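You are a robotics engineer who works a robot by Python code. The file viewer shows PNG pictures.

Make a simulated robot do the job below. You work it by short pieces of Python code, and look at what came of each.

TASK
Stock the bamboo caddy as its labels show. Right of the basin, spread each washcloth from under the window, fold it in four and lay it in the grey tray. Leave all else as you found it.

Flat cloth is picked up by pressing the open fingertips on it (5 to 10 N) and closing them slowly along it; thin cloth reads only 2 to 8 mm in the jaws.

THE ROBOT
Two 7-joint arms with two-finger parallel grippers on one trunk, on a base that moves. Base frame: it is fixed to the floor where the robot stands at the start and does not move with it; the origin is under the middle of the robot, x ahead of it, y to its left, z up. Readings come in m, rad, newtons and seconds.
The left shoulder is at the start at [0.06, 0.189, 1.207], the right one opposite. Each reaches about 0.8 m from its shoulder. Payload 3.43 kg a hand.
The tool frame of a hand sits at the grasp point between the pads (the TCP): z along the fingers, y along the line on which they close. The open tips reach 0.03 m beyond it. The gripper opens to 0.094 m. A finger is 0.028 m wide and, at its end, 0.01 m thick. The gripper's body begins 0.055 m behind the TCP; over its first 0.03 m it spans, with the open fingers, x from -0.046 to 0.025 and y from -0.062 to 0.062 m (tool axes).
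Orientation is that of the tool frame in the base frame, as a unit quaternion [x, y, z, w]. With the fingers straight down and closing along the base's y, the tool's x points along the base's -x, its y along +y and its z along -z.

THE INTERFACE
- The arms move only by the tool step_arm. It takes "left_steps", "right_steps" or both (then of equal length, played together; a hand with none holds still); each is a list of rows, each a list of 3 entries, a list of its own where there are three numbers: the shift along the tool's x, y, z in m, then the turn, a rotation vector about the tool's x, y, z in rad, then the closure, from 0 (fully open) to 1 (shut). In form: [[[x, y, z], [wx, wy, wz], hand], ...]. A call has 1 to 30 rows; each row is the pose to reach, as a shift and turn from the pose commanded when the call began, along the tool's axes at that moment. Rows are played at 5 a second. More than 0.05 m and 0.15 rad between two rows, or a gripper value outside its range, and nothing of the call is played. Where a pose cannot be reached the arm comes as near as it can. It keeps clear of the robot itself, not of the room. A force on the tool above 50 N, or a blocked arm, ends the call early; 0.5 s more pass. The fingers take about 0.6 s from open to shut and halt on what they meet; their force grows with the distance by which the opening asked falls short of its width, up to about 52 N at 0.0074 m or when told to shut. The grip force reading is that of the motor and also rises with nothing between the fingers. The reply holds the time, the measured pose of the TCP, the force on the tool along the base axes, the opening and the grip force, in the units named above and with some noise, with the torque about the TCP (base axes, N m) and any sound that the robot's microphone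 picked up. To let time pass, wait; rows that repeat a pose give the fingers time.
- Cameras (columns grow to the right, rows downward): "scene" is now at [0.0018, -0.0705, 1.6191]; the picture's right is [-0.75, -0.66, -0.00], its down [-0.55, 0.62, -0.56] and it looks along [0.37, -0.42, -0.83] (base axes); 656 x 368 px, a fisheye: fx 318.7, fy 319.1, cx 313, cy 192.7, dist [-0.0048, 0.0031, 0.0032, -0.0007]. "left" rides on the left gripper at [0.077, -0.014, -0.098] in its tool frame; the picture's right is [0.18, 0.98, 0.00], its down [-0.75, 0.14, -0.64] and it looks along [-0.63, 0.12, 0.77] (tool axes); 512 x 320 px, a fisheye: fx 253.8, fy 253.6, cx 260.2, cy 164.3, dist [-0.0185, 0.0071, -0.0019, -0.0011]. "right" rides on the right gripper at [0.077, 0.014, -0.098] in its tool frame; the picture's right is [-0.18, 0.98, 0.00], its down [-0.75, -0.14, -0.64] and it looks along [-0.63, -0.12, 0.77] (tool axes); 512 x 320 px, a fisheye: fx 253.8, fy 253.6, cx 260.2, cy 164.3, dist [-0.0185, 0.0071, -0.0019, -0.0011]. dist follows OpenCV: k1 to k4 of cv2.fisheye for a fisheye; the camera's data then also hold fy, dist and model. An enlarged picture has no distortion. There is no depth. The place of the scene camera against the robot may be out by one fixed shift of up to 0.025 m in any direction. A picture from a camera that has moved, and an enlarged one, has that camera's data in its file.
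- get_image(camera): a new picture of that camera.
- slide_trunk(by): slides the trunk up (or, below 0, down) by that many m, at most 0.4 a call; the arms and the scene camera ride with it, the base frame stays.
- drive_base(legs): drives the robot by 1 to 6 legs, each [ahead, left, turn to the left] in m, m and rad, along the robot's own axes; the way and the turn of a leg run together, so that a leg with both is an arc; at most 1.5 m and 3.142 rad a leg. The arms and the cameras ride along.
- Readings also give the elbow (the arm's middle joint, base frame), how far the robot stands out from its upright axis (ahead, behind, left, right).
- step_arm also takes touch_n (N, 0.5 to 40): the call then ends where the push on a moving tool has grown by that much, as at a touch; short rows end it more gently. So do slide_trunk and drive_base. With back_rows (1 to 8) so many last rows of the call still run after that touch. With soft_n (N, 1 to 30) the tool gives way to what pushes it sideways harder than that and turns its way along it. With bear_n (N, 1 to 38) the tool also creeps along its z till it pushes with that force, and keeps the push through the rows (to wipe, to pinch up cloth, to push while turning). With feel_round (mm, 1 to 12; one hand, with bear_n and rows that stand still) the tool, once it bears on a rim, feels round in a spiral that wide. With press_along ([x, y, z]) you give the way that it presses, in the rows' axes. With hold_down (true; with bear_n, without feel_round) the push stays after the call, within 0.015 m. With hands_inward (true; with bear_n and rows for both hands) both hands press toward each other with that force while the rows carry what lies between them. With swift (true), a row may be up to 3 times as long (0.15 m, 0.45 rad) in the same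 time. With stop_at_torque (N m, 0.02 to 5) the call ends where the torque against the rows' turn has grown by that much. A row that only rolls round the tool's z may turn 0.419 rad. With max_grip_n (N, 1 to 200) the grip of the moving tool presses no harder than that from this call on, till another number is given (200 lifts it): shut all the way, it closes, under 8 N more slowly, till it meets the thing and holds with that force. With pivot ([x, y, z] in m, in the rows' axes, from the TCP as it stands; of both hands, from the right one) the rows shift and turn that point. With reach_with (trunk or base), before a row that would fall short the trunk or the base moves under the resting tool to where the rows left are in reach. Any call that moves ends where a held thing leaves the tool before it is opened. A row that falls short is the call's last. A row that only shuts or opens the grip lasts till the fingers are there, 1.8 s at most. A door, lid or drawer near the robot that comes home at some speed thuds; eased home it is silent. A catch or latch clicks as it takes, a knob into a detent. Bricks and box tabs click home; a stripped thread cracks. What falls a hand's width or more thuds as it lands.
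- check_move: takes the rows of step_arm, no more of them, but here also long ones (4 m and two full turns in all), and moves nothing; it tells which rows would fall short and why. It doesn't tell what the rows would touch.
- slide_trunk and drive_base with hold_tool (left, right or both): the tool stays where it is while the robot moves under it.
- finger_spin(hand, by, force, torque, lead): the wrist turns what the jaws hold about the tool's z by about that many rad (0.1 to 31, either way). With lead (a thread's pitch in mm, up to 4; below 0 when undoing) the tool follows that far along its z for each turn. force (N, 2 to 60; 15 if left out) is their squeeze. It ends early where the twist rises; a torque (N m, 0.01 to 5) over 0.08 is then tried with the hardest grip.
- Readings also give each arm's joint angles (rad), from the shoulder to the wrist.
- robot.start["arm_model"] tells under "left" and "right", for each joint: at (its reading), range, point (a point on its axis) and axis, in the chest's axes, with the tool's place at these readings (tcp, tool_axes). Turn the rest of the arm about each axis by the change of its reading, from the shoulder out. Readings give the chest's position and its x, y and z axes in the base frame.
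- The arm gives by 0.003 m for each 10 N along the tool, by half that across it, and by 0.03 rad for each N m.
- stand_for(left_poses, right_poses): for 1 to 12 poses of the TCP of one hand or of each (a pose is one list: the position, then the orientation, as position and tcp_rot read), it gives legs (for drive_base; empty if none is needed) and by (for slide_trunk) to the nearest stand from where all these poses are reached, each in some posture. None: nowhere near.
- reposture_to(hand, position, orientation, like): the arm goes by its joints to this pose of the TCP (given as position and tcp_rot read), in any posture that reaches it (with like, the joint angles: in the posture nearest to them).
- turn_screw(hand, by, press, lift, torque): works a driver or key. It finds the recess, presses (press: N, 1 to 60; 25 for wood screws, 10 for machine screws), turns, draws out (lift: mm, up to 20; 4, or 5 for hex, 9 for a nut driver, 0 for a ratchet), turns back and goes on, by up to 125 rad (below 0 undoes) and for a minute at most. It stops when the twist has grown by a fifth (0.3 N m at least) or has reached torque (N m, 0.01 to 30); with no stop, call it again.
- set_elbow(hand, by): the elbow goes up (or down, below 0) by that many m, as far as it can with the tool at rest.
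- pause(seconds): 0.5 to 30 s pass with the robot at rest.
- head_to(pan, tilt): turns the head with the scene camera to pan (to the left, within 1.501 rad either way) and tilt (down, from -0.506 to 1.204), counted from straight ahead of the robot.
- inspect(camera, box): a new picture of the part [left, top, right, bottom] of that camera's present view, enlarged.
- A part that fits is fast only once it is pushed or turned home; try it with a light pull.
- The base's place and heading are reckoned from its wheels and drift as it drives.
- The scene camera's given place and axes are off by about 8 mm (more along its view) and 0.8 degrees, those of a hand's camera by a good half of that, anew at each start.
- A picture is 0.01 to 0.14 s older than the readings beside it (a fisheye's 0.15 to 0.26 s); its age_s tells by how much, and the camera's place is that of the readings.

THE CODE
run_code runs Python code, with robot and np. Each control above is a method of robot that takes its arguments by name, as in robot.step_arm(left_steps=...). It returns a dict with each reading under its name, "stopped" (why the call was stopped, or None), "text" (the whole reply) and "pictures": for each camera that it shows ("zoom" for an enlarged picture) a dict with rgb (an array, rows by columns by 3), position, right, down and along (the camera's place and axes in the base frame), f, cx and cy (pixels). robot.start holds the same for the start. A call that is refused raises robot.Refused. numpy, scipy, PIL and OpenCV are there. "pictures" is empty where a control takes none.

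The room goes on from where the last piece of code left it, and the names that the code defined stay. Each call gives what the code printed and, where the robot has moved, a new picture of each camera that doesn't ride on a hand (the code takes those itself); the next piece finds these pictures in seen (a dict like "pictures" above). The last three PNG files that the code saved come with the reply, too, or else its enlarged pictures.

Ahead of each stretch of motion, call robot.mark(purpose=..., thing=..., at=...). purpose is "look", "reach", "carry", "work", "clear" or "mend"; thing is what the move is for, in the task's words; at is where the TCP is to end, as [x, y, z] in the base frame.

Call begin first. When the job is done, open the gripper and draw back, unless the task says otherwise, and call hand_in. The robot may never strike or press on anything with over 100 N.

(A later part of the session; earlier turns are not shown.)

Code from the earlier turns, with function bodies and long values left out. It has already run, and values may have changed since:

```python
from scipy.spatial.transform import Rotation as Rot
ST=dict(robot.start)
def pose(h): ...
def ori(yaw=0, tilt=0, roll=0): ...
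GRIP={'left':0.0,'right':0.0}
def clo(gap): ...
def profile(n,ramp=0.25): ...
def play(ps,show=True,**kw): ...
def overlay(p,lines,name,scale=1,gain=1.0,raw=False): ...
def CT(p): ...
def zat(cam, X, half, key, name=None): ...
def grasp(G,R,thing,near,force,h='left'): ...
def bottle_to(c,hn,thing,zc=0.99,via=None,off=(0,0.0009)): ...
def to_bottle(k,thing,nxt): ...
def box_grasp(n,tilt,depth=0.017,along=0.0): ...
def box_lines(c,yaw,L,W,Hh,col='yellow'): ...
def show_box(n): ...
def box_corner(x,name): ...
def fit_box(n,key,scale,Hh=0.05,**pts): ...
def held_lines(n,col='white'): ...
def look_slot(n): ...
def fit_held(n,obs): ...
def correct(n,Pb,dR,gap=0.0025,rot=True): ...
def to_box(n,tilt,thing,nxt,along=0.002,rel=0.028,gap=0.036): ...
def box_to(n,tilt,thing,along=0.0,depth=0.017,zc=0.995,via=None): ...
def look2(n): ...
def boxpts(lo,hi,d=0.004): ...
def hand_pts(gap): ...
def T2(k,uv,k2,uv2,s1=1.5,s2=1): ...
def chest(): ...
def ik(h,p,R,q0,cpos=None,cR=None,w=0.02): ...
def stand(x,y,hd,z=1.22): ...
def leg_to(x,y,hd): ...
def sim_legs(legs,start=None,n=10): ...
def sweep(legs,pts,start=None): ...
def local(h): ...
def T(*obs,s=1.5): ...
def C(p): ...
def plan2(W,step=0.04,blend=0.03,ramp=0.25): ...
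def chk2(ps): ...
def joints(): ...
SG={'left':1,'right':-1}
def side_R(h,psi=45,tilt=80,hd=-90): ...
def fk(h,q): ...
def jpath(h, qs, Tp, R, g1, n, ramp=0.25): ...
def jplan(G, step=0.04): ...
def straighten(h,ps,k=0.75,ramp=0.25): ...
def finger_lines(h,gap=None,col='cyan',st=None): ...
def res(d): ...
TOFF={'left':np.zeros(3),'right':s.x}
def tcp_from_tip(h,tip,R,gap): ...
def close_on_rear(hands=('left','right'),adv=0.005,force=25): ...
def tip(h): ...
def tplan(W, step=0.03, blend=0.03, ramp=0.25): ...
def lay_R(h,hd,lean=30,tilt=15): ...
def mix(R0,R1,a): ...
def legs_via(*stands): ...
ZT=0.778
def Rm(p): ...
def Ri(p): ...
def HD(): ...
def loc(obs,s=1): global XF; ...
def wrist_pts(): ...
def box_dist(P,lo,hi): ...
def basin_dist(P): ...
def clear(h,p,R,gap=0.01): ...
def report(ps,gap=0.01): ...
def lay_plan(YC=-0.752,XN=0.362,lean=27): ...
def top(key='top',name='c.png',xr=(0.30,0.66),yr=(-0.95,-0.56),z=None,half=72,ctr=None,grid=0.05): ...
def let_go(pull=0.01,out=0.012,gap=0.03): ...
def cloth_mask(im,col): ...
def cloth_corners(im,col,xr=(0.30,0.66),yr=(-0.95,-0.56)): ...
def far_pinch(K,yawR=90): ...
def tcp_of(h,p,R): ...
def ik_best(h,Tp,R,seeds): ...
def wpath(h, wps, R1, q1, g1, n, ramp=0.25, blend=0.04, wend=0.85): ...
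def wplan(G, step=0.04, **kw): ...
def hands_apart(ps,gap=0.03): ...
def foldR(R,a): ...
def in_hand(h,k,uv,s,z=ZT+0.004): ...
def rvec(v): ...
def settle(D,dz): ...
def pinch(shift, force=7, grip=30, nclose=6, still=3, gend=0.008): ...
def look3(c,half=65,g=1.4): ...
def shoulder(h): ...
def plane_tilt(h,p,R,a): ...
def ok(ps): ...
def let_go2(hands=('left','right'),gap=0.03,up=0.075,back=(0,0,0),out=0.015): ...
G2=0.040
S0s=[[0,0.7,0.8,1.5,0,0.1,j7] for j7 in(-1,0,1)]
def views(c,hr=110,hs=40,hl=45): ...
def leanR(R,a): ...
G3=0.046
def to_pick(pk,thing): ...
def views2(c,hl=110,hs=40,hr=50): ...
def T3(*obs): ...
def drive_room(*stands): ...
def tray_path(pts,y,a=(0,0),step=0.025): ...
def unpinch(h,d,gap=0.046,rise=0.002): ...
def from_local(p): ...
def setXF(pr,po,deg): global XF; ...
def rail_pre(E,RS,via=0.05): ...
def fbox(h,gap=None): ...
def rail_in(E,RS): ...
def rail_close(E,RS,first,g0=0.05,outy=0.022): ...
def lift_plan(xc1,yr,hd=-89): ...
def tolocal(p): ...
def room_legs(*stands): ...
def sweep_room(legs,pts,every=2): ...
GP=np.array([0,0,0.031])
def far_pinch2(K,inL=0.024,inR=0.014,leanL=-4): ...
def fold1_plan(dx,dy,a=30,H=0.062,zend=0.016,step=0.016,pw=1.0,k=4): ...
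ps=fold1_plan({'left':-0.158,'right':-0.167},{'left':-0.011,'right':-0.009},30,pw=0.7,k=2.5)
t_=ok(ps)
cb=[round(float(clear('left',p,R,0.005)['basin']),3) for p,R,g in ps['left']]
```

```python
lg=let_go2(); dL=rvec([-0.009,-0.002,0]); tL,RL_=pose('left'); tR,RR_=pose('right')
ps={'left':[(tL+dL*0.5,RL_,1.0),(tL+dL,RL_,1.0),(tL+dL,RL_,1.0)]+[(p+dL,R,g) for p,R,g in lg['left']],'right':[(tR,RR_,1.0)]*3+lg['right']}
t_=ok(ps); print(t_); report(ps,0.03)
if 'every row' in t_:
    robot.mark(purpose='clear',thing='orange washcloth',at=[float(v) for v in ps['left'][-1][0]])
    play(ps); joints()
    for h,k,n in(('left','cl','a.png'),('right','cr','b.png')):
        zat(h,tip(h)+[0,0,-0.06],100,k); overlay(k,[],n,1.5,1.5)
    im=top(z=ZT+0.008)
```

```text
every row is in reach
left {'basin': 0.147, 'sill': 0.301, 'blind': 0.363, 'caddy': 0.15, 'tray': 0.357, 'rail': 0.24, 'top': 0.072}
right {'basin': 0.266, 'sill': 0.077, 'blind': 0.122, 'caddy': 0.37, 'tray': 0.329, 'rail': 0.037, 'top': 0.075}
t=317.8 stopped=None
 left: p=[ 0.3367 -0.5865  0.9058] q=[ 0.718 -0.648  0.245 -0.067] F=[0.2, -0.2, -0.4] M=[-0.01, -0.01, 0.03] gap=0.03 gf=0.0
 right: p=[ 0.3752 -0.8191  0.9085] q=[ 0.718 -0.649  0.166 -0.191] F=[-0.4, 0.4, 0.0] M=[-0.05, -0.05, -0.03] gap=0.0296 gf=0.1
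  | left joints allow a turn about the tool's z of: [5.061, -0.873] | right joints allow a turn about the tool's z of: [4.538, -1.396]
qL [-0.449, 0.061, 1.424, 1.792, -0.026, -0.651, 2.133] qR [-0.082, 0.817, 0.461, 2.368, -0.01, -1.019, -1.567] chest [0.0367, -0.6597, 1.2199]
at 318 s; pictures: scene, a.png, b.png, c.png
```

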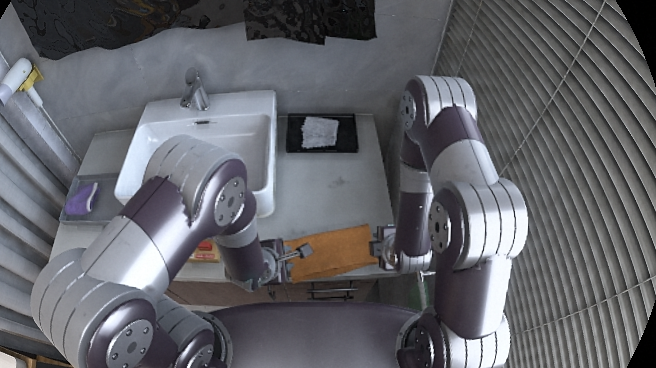

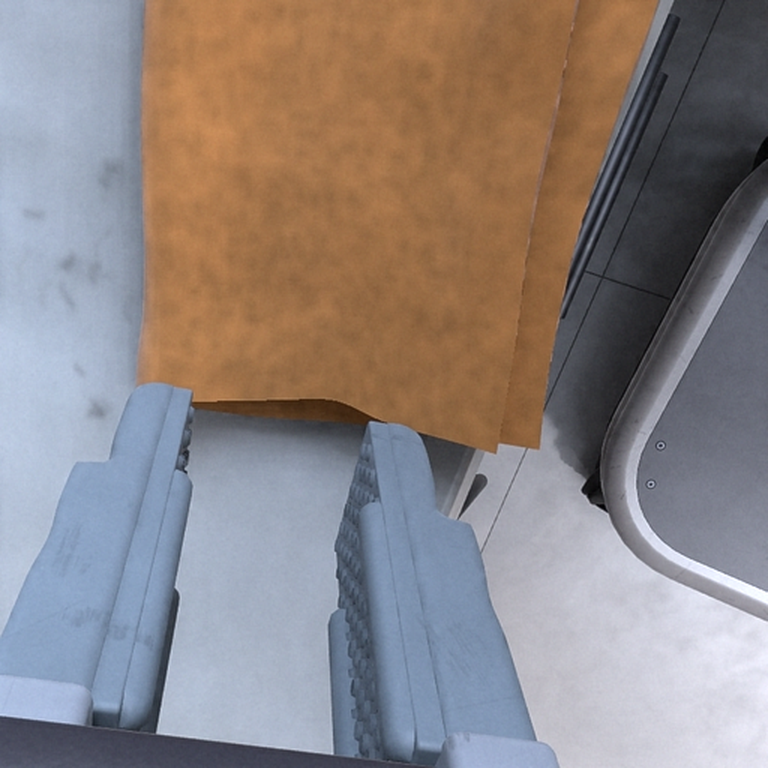

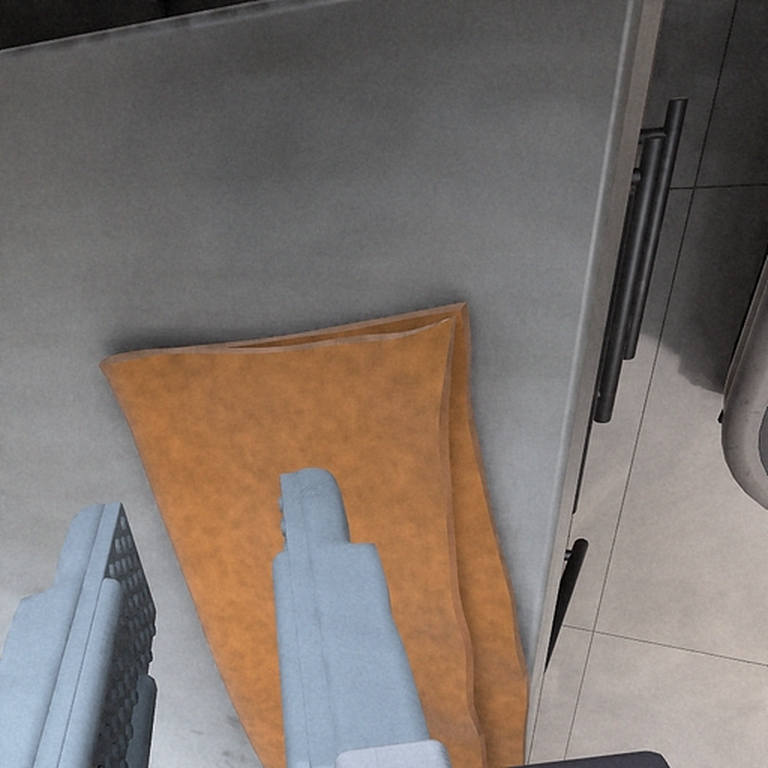

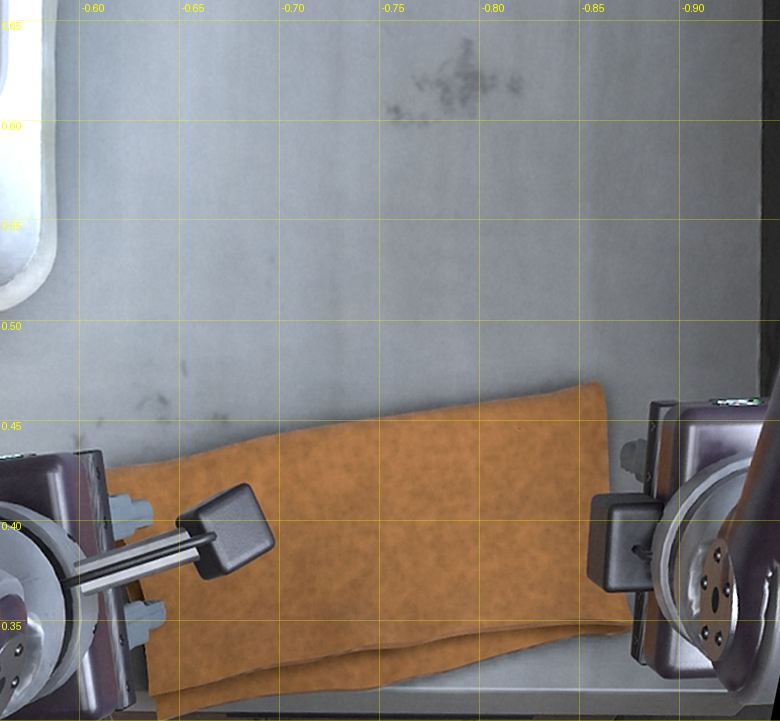

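```python
def to_fold2(mid,yaw,gap=G2,zt=0.012,park=(0.41,-0.385,0.95)):
    a=np.radians(yaw); u=np.array([-np.sin(a),np.cos(a)]); c=np.array(mid)+u*(0.008+gap/2)
    RR=ori(HD()+yaw,0); eR=Rm([c[0],c[1],ZT+zt+0.016]); RL=ori(HD(),0); eL=Rm(park)
    G={'right':([(tip('right')*0.4+eR*0.6)*[1,1,0]+[0,0,0.865],eR],RR,ik_best('right',tcp_of('right',eR,RR),RR,S0s),clo(gap)),
       'left':([(tip('left')*0.6+eL*0.4)*[1,1,0]+[0,0,0.94],eL],RL,ik_best('left',tcp_of('left',eL,RL),RL,S0s),clo(G3))}
    print({h:G[h][2] for h in G})
    return wplan(G)
ps=to_fold2((0.4065,-0.8675),6,park=(0.39,-0.42,0.945)); t_=ok(ps); print(len(ps['left']),t_); report(ps,G2); print(hands_apart(ps,G2))
```

```text
{'right': array([-0.1416,  0.7449,  0.805 ,  1.4795,  0.0062,  0.1111, -0.0038]), 'left': array([ 0.2788,  0.2777,  0.7192,  1.8484, -0.0038,  0.2954, -0.2407])}
18 every row is in reach
right {'basin': 0.224, 'sill': 0.088, 'blind': 0.123, 'caddy': 0.354, 'tray': 0.302, 'rail': 0.097, 'top': 0.111}
left {'basin': 0.115, 'sill': 0.338, 'blind': 0.388, 'caddy': 0.072, 'tray': 0.377, 'rail': 0.294, 'top': 0.158}
0.115
at 318 s; pictures: scene
```

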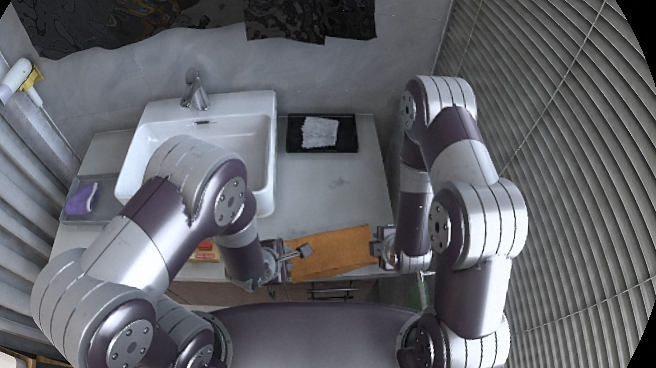

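```python
ps=to_fold2((0.4065,-0.8675),6,park=(0.39,-0.39,0.945)); t_=ok(ps); print(len(ps['left']),t_)
if 'every row' in t_:
    robot.mark(purpose='reach',thing='right end of the orange washcloth',at=[float(v) for v in ps['right'][-1][0]-[0,0,0.016]])
    play(ps); joints()
    zat('right',tip('right')+[0,0,-0.02],110,'cr'); overlay('cr',fbox('right'),'a.png',1.5,1.5)
    zat('left',Rm([0.38,-0.72,ZT]),60,'cl'); overlay('cl',[],'b.png',1.5,1.4)
    im=top(z=ZT+0.008,xr=(0.27,0.55),yr=(-0.95,-0.56))
```

```text
{'right': array([-0.1416,  0.7449,  0.805 ,  1.4795,  0.0062,  0.1111, -0.0038]), 'left': array([ 0.3708,  0.2963,  0.7108,  1.8172, -0.0037,  0.3164, -0.3328])}
19 every row is in reach
t=323.2 stopped=None
 right: p=[ 0.4266 -0.7951  0.8364] q=[-0.078  0.997 -0.001  0.003] F=[-0.1, -0.2, -0.1] M=[0.03, -0.02, 0.0] gap=0.0386 gf=0.2
 left: p=[ 0.3866 -0.351   0.9756] q=[-0.022  1.    -0.002  0.002] F=[0.2, -0.2, -0.4] M=[0.01, 0.01, 0.0] gap=0.0472 gf=0.1
  | left joints allow a turn about the tool's z of: [2.618, -3.316] | right joints allow a turn about the tool's z of: [5.76, -5.76]
qL [0.374, 0.651, 0.063, 2.227, 0.023, 0.199, -0.365] qR [-0.143, 1.031, 0.227, 1.892, 0.101, -0.017, -0.099] chest [0.0371, -0.6587, 1.2159]
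at 323 s; pictures: scene, a.png, b.png, c.png
```

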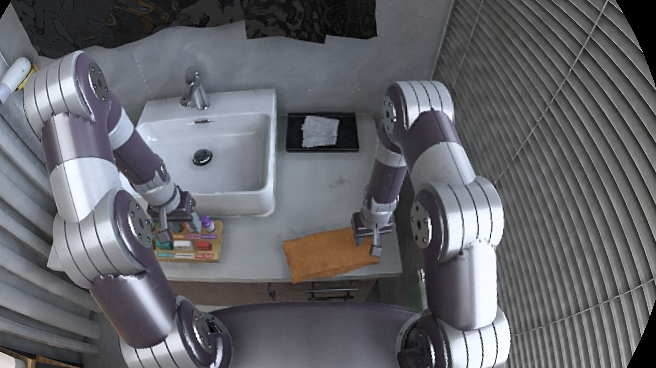

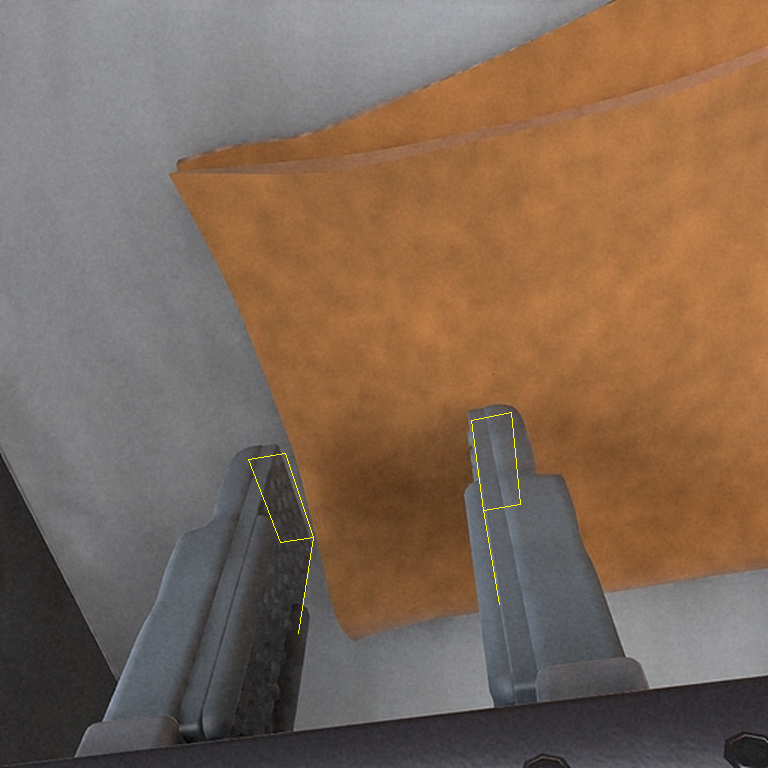

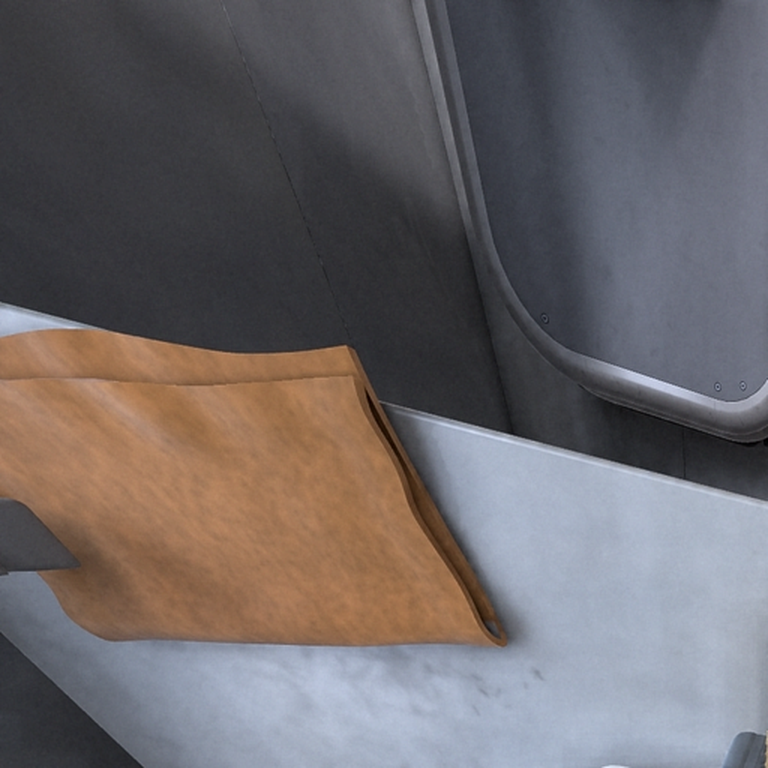

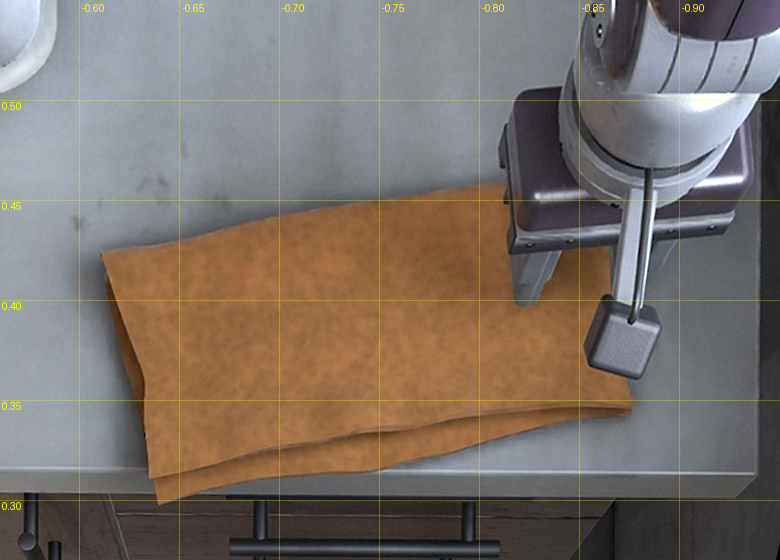

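```python
for uv in((170,175),(250,330),(290,445),(320,550),(352,638)): print('R',uv,in_hand('right','cr',uv,1.5,z=ZT+0.009))
print(Ri(tip('right')),ST['right_finger_gap'])
```

```text
R (170, 175) (array([ 0.0609, -0.0288,  0.0505]), array([ 0.3473, -0.8748,  0.787 ]))
R (250, 330) (array([ 0.0306, -0.0236,  0.0506]), array([ 0.3768, -0.8665,  0.787 ]))
R (290, 445) (array([ 0.0026, -0.0233,  0.0508]), array([ 0.4046, -0.8631,  0.787 ]))
R (320, 550) (array([-0.0291, -0.0246,  0.051 ]), array([ 0.4363, -0.861 ,  0.787 ]))
R (352, 638) (array([-0.0628, -0.024 ,  0.0512]), array([ 0.4697, -0.8567,  0.787 ]))
[ 0.4046 -0.8396  0.8068] 0.0386
at 323 s; pictures: none, as the robot has not moved
```

```python
robot.mark(purpose='work',thing='pinch the right end of the orange washcloth',at=[float(v) for v in pose('right')[0]-[0,0,0.018]])
settle({'right':(0.001,0.004)},0.014)
u2=np.array([-np.sin(np.radians(6)),np.cos(np.radians(6)),0])
pinch({'right':u2},gend=0.012)
print(Ri(tip('right')))
zat('right',tip('right'),90,'cr'); overlay('cr',[],'a.png',1.5,1.5)
zat('scene',Rm([0.40,-0.80,0.79]),40,'cs'); overlay('cs',[],'b.png',1.25,1.4)
```

```text
t=324.4 stopped=None
 right: p=[ 0.427  -0.7913  0.8229] q=[-0.078  0.997 -0.002  0.003] F=[-0.2, 0.0, 0.6] M=[0.02, -0.04, 0.0] gap=0.0386 gf=0.0
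  | right joints allow a turn about the tool's z of: [5.76, -5.76]
t=327.0 stopped=None
 right: p=[ 0.4246 -0.7779  0.8196] q=[-0.078  0.997 -0.002  0.004] F=[-0.2, -2.1, 9.0] M=[-0.05, -0.12, 0.02] gap=0.009 gf=32.3
  | right joints allow a turn about the tool's z of: [5.76, -5.934]
[ 0.4034 -0.8224  0.79  ]
at 327 s; pictures: scene, a.png, b.png
```

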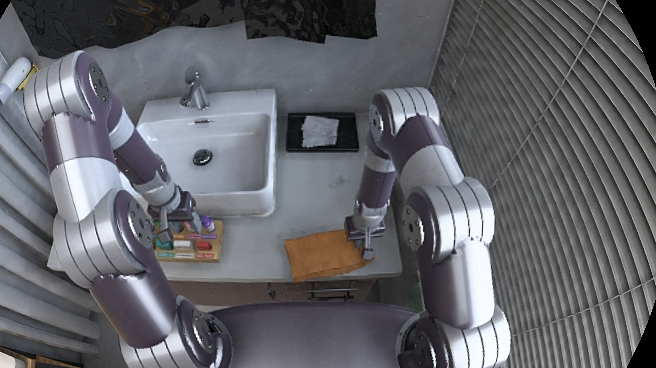

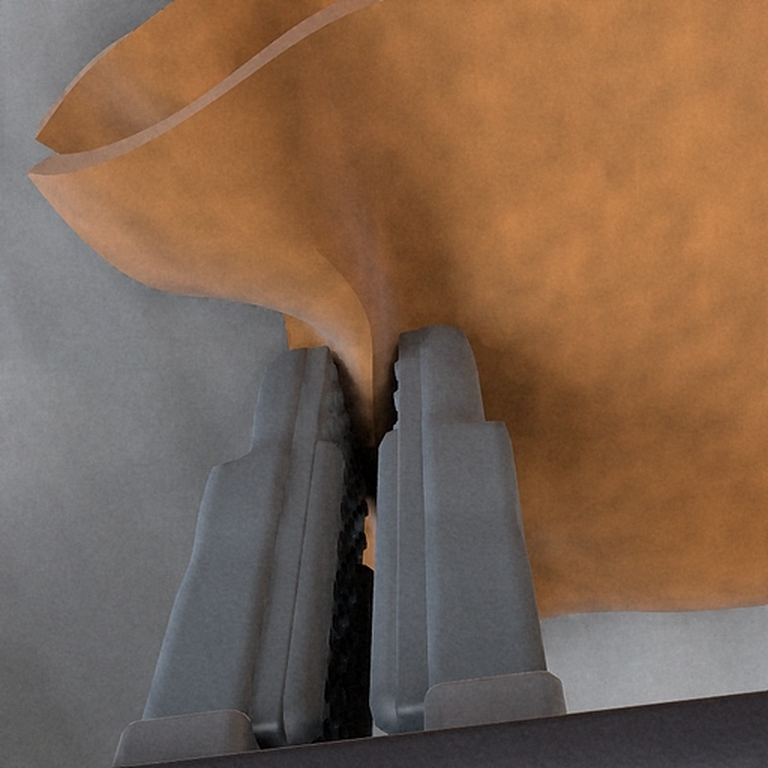

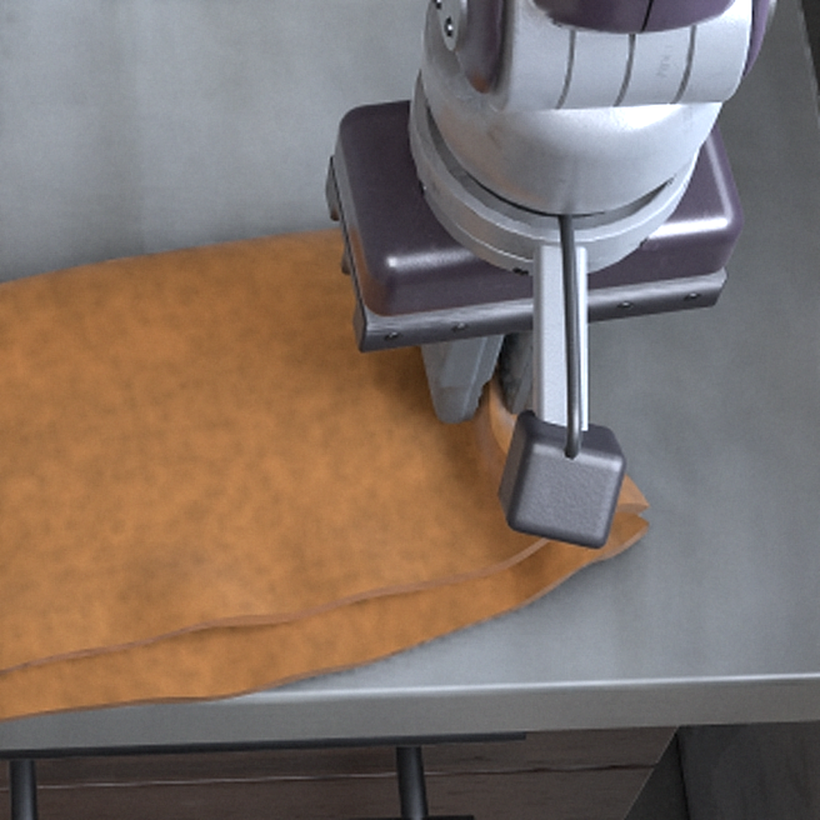

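```python
def lean_about(R,a,yaw):
    ax=rvec([np.cos(np.radians(yaw)),np.sin(np.radians(yaw)),0]); return Rot.from_rotvec(np.radians(-a)*ax)*R
def fold2_plan(L,ang,yaw0,yaw1,lean=28,step=0.016):
    u=np.array([-np.sin(np.radians(ang)),np.cos(np.radians(ang)),0]); p=tip('right'); k=L/0.159
    W={'right':[(p+rvec(u*d*k)+[0,0,z],) for d,z in((0.012,0.04),(0.06,0.072),(0.115,0.066),(0.14,0.052),(0.159,0.024))]}
    v=tplan(W,step=step,blend=0.025)['right']; off=GP+TOFF['right']; out=[]
    for (t,R,g),a in zip(v,profile(len(v))):
        P=t+R.apply(off); y=yaw0+(yaw1-yaw0)*a; Rn=lean_about(ori(HD()+y,0),lean*a,y); out.append((P-Rn.apply(off),Rn,g))
    return {'right':out}
for ln in(28,24,20):
    ps=fold2_plan(0.150,9.2,6,12,ln); t_=ok(ps); print(ln,len(ps['right']),t_)
    if 'every row' in t_: break
report(ps,0.01); print(hands_apart({'right':ps['right'],'left':[(*pose('left'),0)]*len(ps['right'])},0.046))
```

```text
28 14 every row is in reach
right {'basin': 0.107, 'sill': 0.154, 'blind': 0.216, 'caddy': 0.135, 'tray': 0.299, 'rail': 0.113, 'top': 0.087}
0.068
at 327 s; pictures: scene
```

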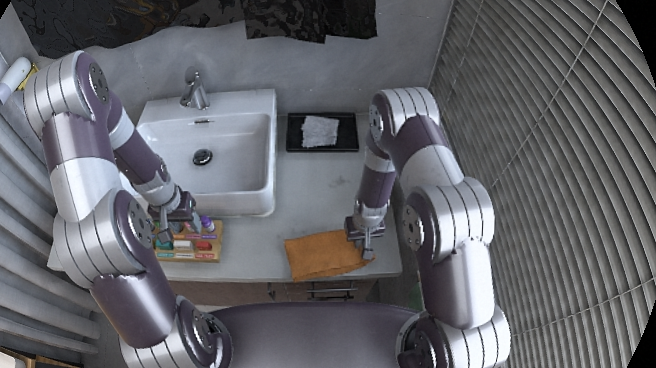

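```python
robot.mark(purpose='work',thing='fold the orange washcloth in four',at=[float(v) for v in ps['right'][-1][0]])
play(ps); joints(); print(Ri(tip('right')))
zat('right',tip('right')+[0,0,-0.02],110,'cr'); overlay('cr',[],'a.png',1.5,1.5)
zat('left',Rm([0.38,-0.68,ZT]),45,'cl'); overlay('cl',[],'b.png',1.5,1.4)
im=top(z=ZT+0.008,xr=(0.27,0.55),yr=(-0.95,-0.56))
```

```text
t=330.8 stopped=None
 right: p=[ 0.3902 -0.6178  0.8372] q=[-0.124  0.963 -0.237  0.031] F=[-0.7, 0.1, 0.6] M=[0.05, -0.08, 0.02] gap=0.0078 gf=26.8
  | right joints allow a turn about the tool's z of: [4.887, -1.047]
qL [0.372, 0.555, 0.288, 2.093, 0.021, 0.202, -0.361] qR [-0.862, 1.435, -0.246, 1.707, 2.47, -0.653, -1.902] chest [0.0367, -0.6574, 1.2248]
[ 0.3796 -0.6743  0.8122]
at 331 s; pictures: scene, a.png, b.png, c.png
```

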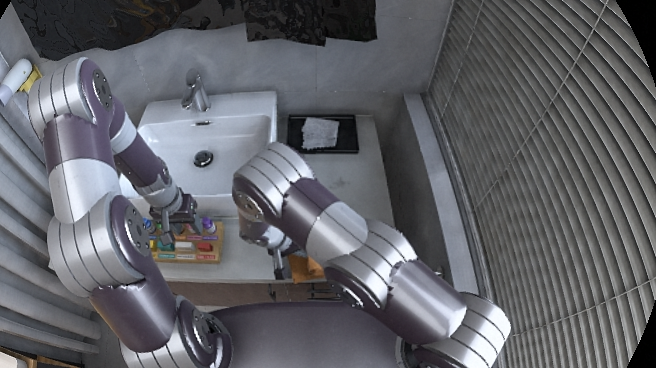

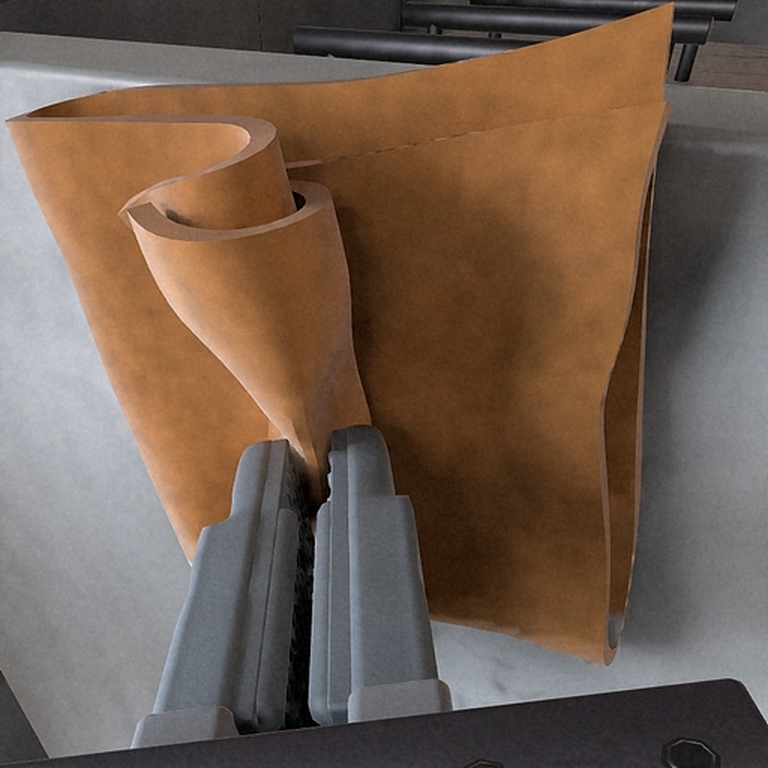

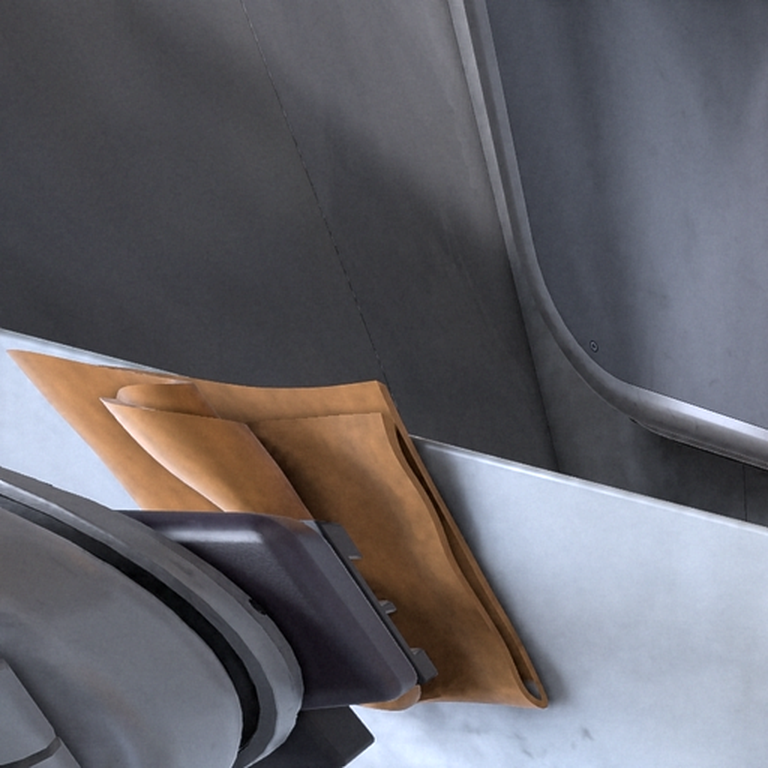

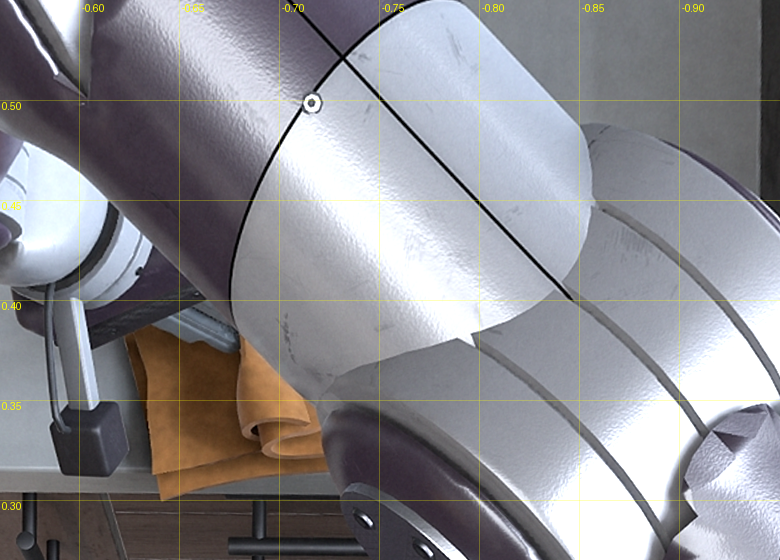

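```python
for uv,z in(((606,400),0.014),((608,660),0.010),((668,105),0.008),((672,5),0.004),((8,122),0.012),((195,565),0.018)): print('R',uv,in_hand('right','cr',uv,1.5,z=ZT+z)[1])
print(T(('cr',123,210),('cl',103,402)),T(('cr',8,122),('cl',10,352)),T(('cr',672,5),('cl',380,382)),T(('cr',668,105),('cl',381,414)))
print([Ri(T(*o)[0]) for o in((('cr',123,210),('cl',103,402)),(('cr',8,122),('cl',10,352)),(('cr',672,5),('cl',380,382)),(('cr',668,105),('cl',381,414)))])
```

```text
R (606, 400) [ 0.3566 -0.6261  0.792 ]
R (608, 660) [ 0.4276 -0.6077  0.788 ]
R (668, 105) [ 0.3122 -0.63    0.786 ]
R (672, 5) [ 0.3014 -0.6335  0.782 ]
R (8, 122) [ 0.3246 -0.7643  0.79  ]
R (195, 565) [ 0.4402 -0.7316  0.796 ]
(array([ 0.3405, -0.6741,  0.8182]), [0.0013, 0.0013]) (array([ 0.3348, -0.7118,  0.8053]), [0.0016, 0.0016]) (array([ 0.3098, -0.5973,  0.7857]), [0.0008, 0.0008]) (array([ 0.3194, -0.5929,  0.796 ]), [0.0011, 0.0011])
[array([ 0.3288, -0.7114,  0.8182]), array([ 0.3213, -0.7488,  0.8053]), array([ 0.3018, -0.6332,  0.7857]), array([ 0.3116, -0.6294,  0.796 ])]
at 331 s; pictures: none, as the robot has not moved
```

```python
def release2(yaw,lean=28,lend=8):
    p=tip('right'); u=rvec([-np.sin(np.radians(yaw)),np.cos(np.radians(yaw)),0]); off=GP+TOFF['right']; out=[]
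    for g,dz,du,f in((0.022,0.002,0.002,0.05),(0.036,0.006,0.006,0.2),(0.045,0.014,0.012,0.4),(0.045,0.028,0.019,0.62),(0.045,0.046,0.023,0.82),(0.045,0.062,0.024,0.95),(0.045,0.068,0.024,1.0)):
        Rn=lean_about(ori(HD()+yaw,0),lean+(lend-lean)*f,yaw); out.append((p+u*du+[0,0,dz]-Rn.apply(off),Rn,clo(g)))
    return {'right':out}
ps=release2(12); t_=ok(ps); print(t_); print(hands_apart({'right':ps['right'],'left':[(*pose('left'),0)]*len(ps['right'])},0.046))
if 'every row' in t_:
    robot.mark(purpose='clear',thing='orange washcloth',at=[float(v) for v in ps['right'][-1][0]])
    play(ps); joints()
    zat('right',Rm([0.38,-0.68,ZT]),100,'cr'); overlay('cr',[],'a.png',1.5,1.5)
    zat('left',Rm([0.38,-0.68,ZT]),45,'cl'); overlay('cl',[],'b.png',1.5,1.4)
```

```text
every row is in reach
0.07
t=332.7 stopped=None
 right: p=[ 0.3871 -0.6035  0.909 ] q=[-0.128  0.989 -0.071  0.01 ] F=[-0.4, 0.2, 0.0] M=[-0.02, -0.05, 0.01] gap=0.0452 gf=0.1
  | right joints allow a turn about the tool's z of: [5.236, -0.698]
qL [0.374, 0.555, 0.288, 2.093, 0.021, 0.202, -0.363] qR [-0.754, 1.122, -0.229, 1.997, 2.758, -0.34, -2.262] chest [0.0367, -0.6576, 1.2248]
at 333 s; pictures: scene, a.png, b.png
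```

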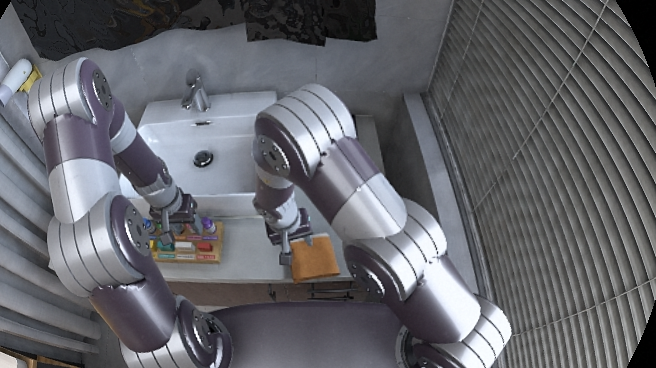

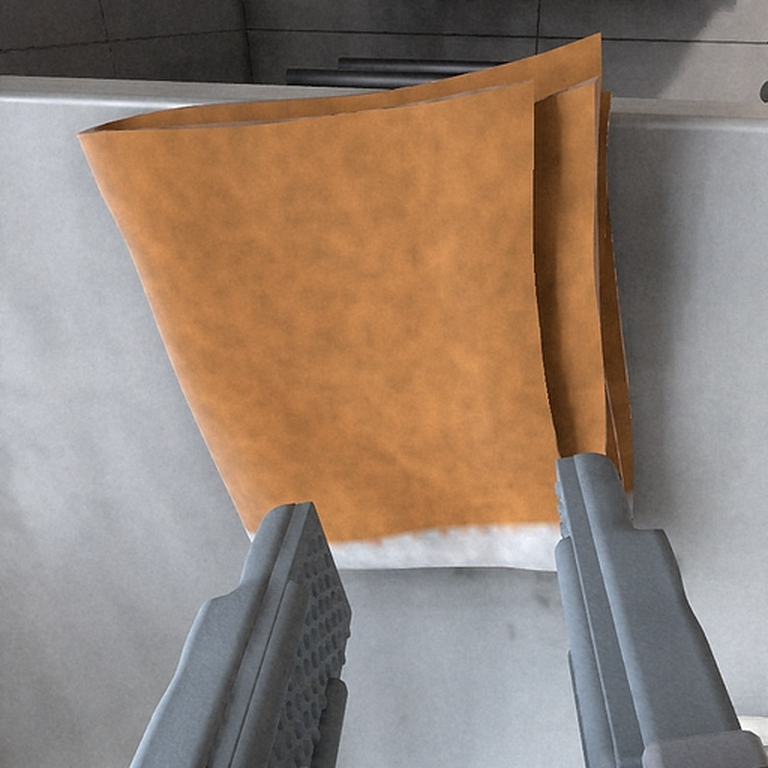

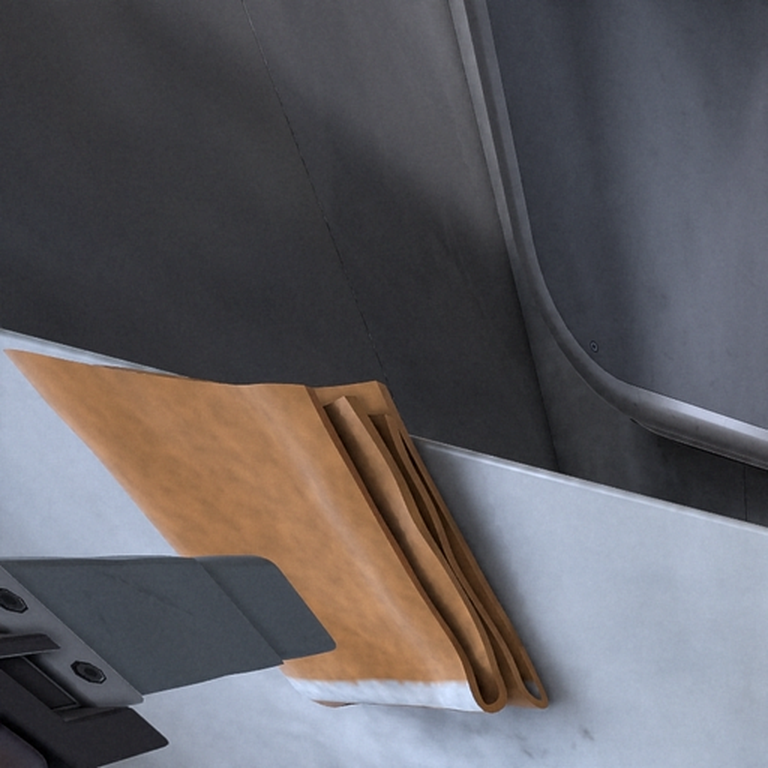

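```python
def to_pick2(pk,yaw):
    RL=ori(HD()+yaw,0); RR=ori(HD(),0); eL=Rm([pk[0],pk[1],ZT+0.038]); eR=Rm([0.36,-0.885,0.94])
    G={'left':([(tip('left')*0.45+eL*0.55)*[1,1,0]+[0,0,0.925],eL],RL,ik_best('left',tcp_of('left',eL,RL),RL,S0s),clo(G3)),
       'right':([(tip('right')+eR)/2+[0,0,0.012],eR],RR,ik_best('right',tcp_of('right',eR,RR),RR,S0s),clo(0.05))}
    print({h:G[h][2] for h in G})
    return wplan(G)
ps=to_pick2((0.375,-0.7055),10); t_=ok(ps); print(len(ps['left']),t_); report(ps,G3)
print([float(hands_apart({h:ps[h][i:i+1] for h in SG},G3)) for i in range(len(ps['left']))])
print([round(float(np.degrees(np.arccos(-R.apply([0,0,1])[2])))) for p,R,g in ps['right']])
```

```text
{'left': array([-0.6091,  0.77  ,  0.7557,  1.4311, -0.0141,  0.1856,  0.8321]), 'right': array([ 0.0088,  0.2666,  0.7572,  1.9039,  0.0109,  0.2131, -0.054 ])}
10 every row is in reach
left {'basin': 0.109, 'sill': 0.267, 'blind': 0.329, 'caddy': 0.065, 'tray': 0.331, 'rail': 0.215, 'top': 0.121}
right {'basin': 0.126, 'sill': 0.117, 'blind': 0.153, 'caddy': 0.183, 'tray': 0.355, 'rail': 0.11, 'top': 0.181}
[0.122, 0.109, 0.101, 0.096, 0.092, 0.089, 0.083, 0.081, 0.085, 0.084]
[9, 11, 10, 7, 5, 4, 3, 1, 0, 0]
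at 333 s; pictures: scene
```

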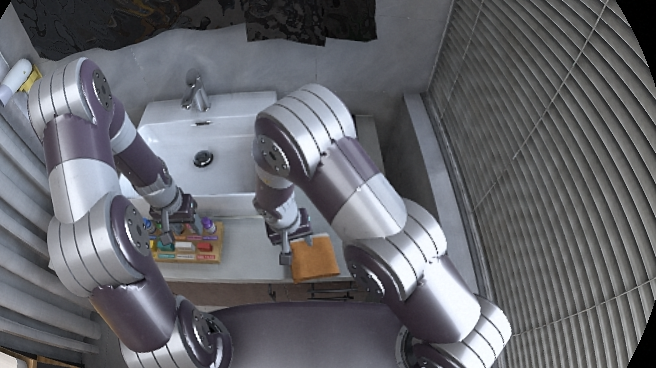

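```python
robot.mark(purpose='reach',thing='folded orange washcloth',at=[float(v) for v in ps['left'][-1][0]-[0,0,0.025]])
play(ps); joints()
zat('left',tip('left')+[0,0,-0.02],110,'cl'); overlay('cl',fbox('left'),'a.png',1.5,1.4)
zat('right',Rm([0.38,-0.70,ZT+0.01]),55,'cr'); overlay('cr',[],'b.png',1.5,1.5)
im=top(z=ZT+0.012,xr=(0.27,0.55),yr=(-0.85,-0.56))
```

```text
t=336.1 stopped=None
 left: p=[ 0.3872 -0.6657  0.8464] q=[-0.114  0.993  0.001 -0.002] F=[0.0, -0.1, -0.3] M=[0.01, -0.02, 0.0] gap=0.0472 gf=0.1
 right: p=[ 0.3846 -0.8427  0.9691] q=[-0.024  1.     0.002 -0.003] F=[-0.4, 0.0, -0.1] M=[0.0, -0.06, 0.0] gap=0.048 gf=0.1
  | left joints allow a turn about the tool's z of: [4.014, -2.094] | right joints allow a turn about the tool's z of: [3.142, -2.967]
qL [-0.6, 0.977, 0.354, 1.721, 0.005, 0.093, 0.812] qR [-0.003, 0.78, -0.126, 2.428, 0.047, 0.063, -0.08] chest [0.0369, -0.6601, 1.2252]
at 336 s; pictures: scene, a.png, b.png, c.png
```

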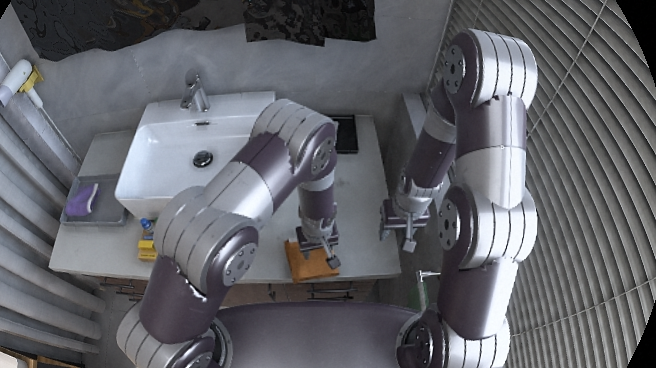

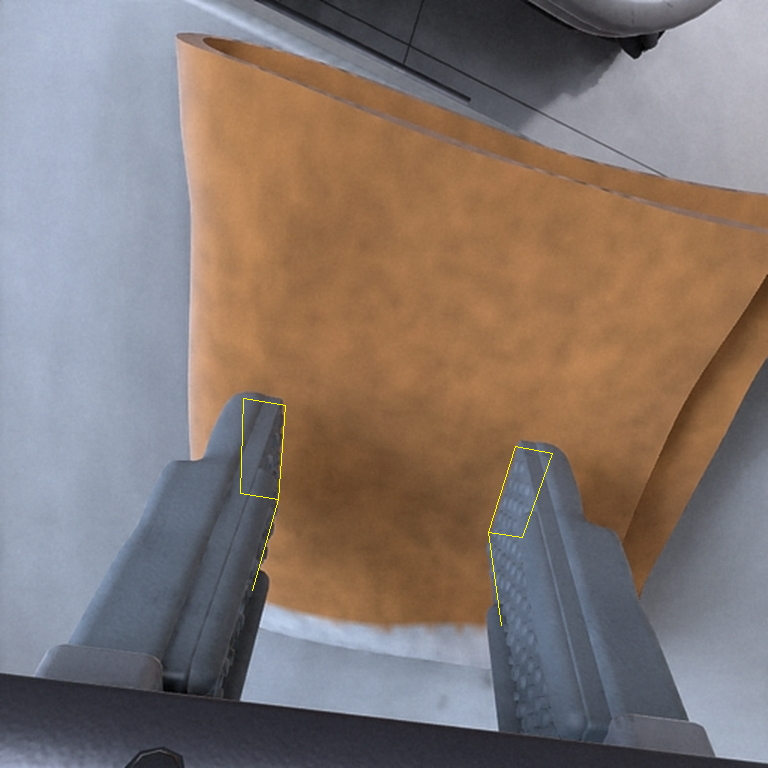

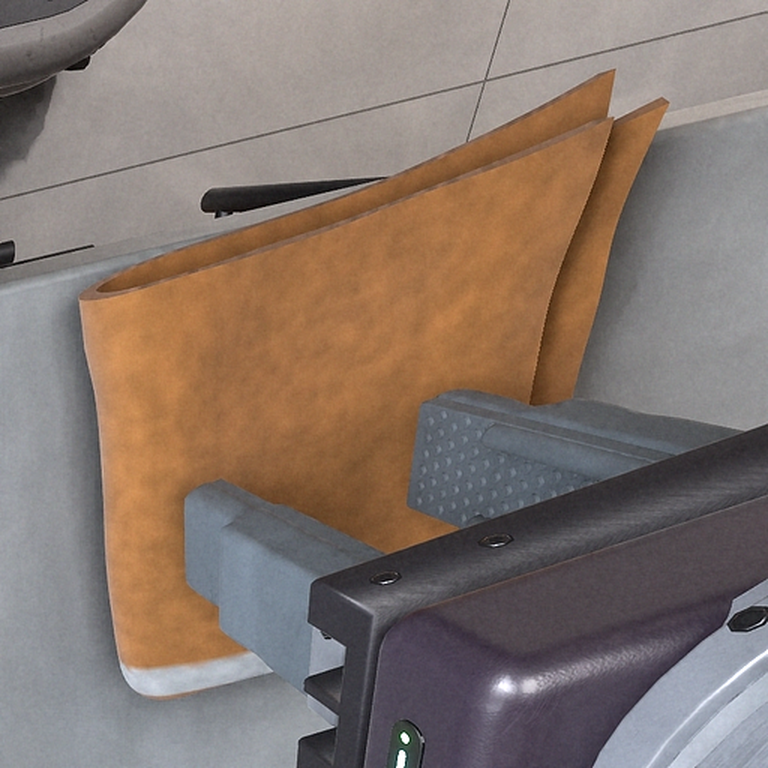

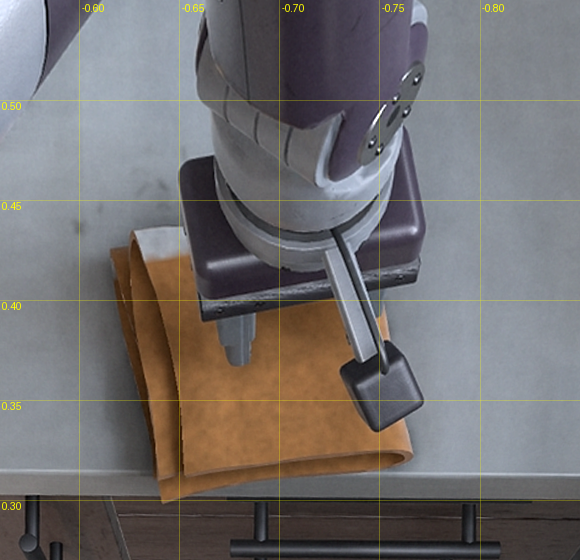

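```python
for uv,z in(((178,38),0.013),((190,220),0.013),((191,450),0.014),((400,655),0.02),((460,145),0.016),((690,400),0.018)): print('L',uv,in_hand('left','cl',uv,1.5,z=ZT+z))
print(Ri(T(('cl',178,38),('cr',81,298))[0]),Ri(tip('left')))
```

```text
L (178, 38) (array([ 0.0632, -0.0489,  0.0555]), array([ 0.3223, -0.7646,  0.791 ]))
L (190, 220) (array([ 0.0348, -0.0474,  0.0554]), array([ 0.3499, -0.7581,  0.791 ]))
L (191, 450) (array([-0.0163, -0.0479,  0.0542]), array([ 0.4002, -0.7493,  0.792 ]))
L (400, 655) (array([-0.0705,  0.0134,  0.0482]), array([ 0.4425, -0.6794,  0.798 ]))
L (460, 145) (array([0.0576, 0.0021, 0.0526]), array([ 0.3186, -0.7135,  0.794 ]))
L (690, 400) (array([0.0201, 0.0644, 0.0506]), array([ 0.3443, -0.6454,  0.796 ]))
[ 0.3214 -0.764   0.7934] [ 0.3757 -0.7052  0.8154]
at 336 s; pictures: none, as the robot has not moved
```

```python
robot.mark(purpose='reach',thing='folded orange washcloth',at=[float(v) for v in pose('left')[0]+rvec([0.009,-0.0135,-0.025])])
t,R=pose('left'); d=rvec([0.009,-0.0135,0])
play({'left':[(t+d*0.5+[0,0,-0.002],R,GRIP['left']),(t+d*0.9+[0,0,-0.006],R,GRIP['left']),(t+d+[0,0,-0.012],R,GRIP['left']),(t+d+[0,0,-0.019],R,GRIP['left'])]},touch_n=4)
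u3=np.array([-np.sin(np.radians(10)),np.cos(np.radians(10)),0])
pinch({'left':u3},gend=0.02)
print(Ri(tip('left')))
zat('left',tip('left')+[0,0,0.0],110,'cl'); overlay('cl',[],'a.png',1.5,1.4)
zat('right',Rm([0.38,-0.70,ZT+0.01]),55,'cr'); overlay('cr',[],'b.png',1.5,1.5)
zat('scene',Rm([0.37,-0.70,0.79]),35,'cs'); overlay('cs',[],'c.png',1.25,1.4)
```

```text
t=337.8 stopped=None
 left: p=[ 0.3965 -0.6784  0.8281] q=[-0.114  0.993  0.001 -0.003] F=[-0.2, 0.1, 0.4] M=[0.03, -0.04, 0.0] gap=0.0441 gf=0.5
  | left joints allow a turn about the tool's z of: [3.84, -2.094]
t=340.2 stopped=None
 left: p=[ 0.3952 -0.6677  0.824 ] q=[-0.113  0.994 -0.001  0.   ] F=[-0.1, -1.3, 6.9] M=[-0.01, -0.03, 0.04] gap=0.0168 gf=19.0
  | left joints allow a turn about the tool's z of: [3.84, -2.094]
[ 0.3837 -0.7077  0.793 ]
at 340 s; pictures: scene, a.png, b.png, c.png
```

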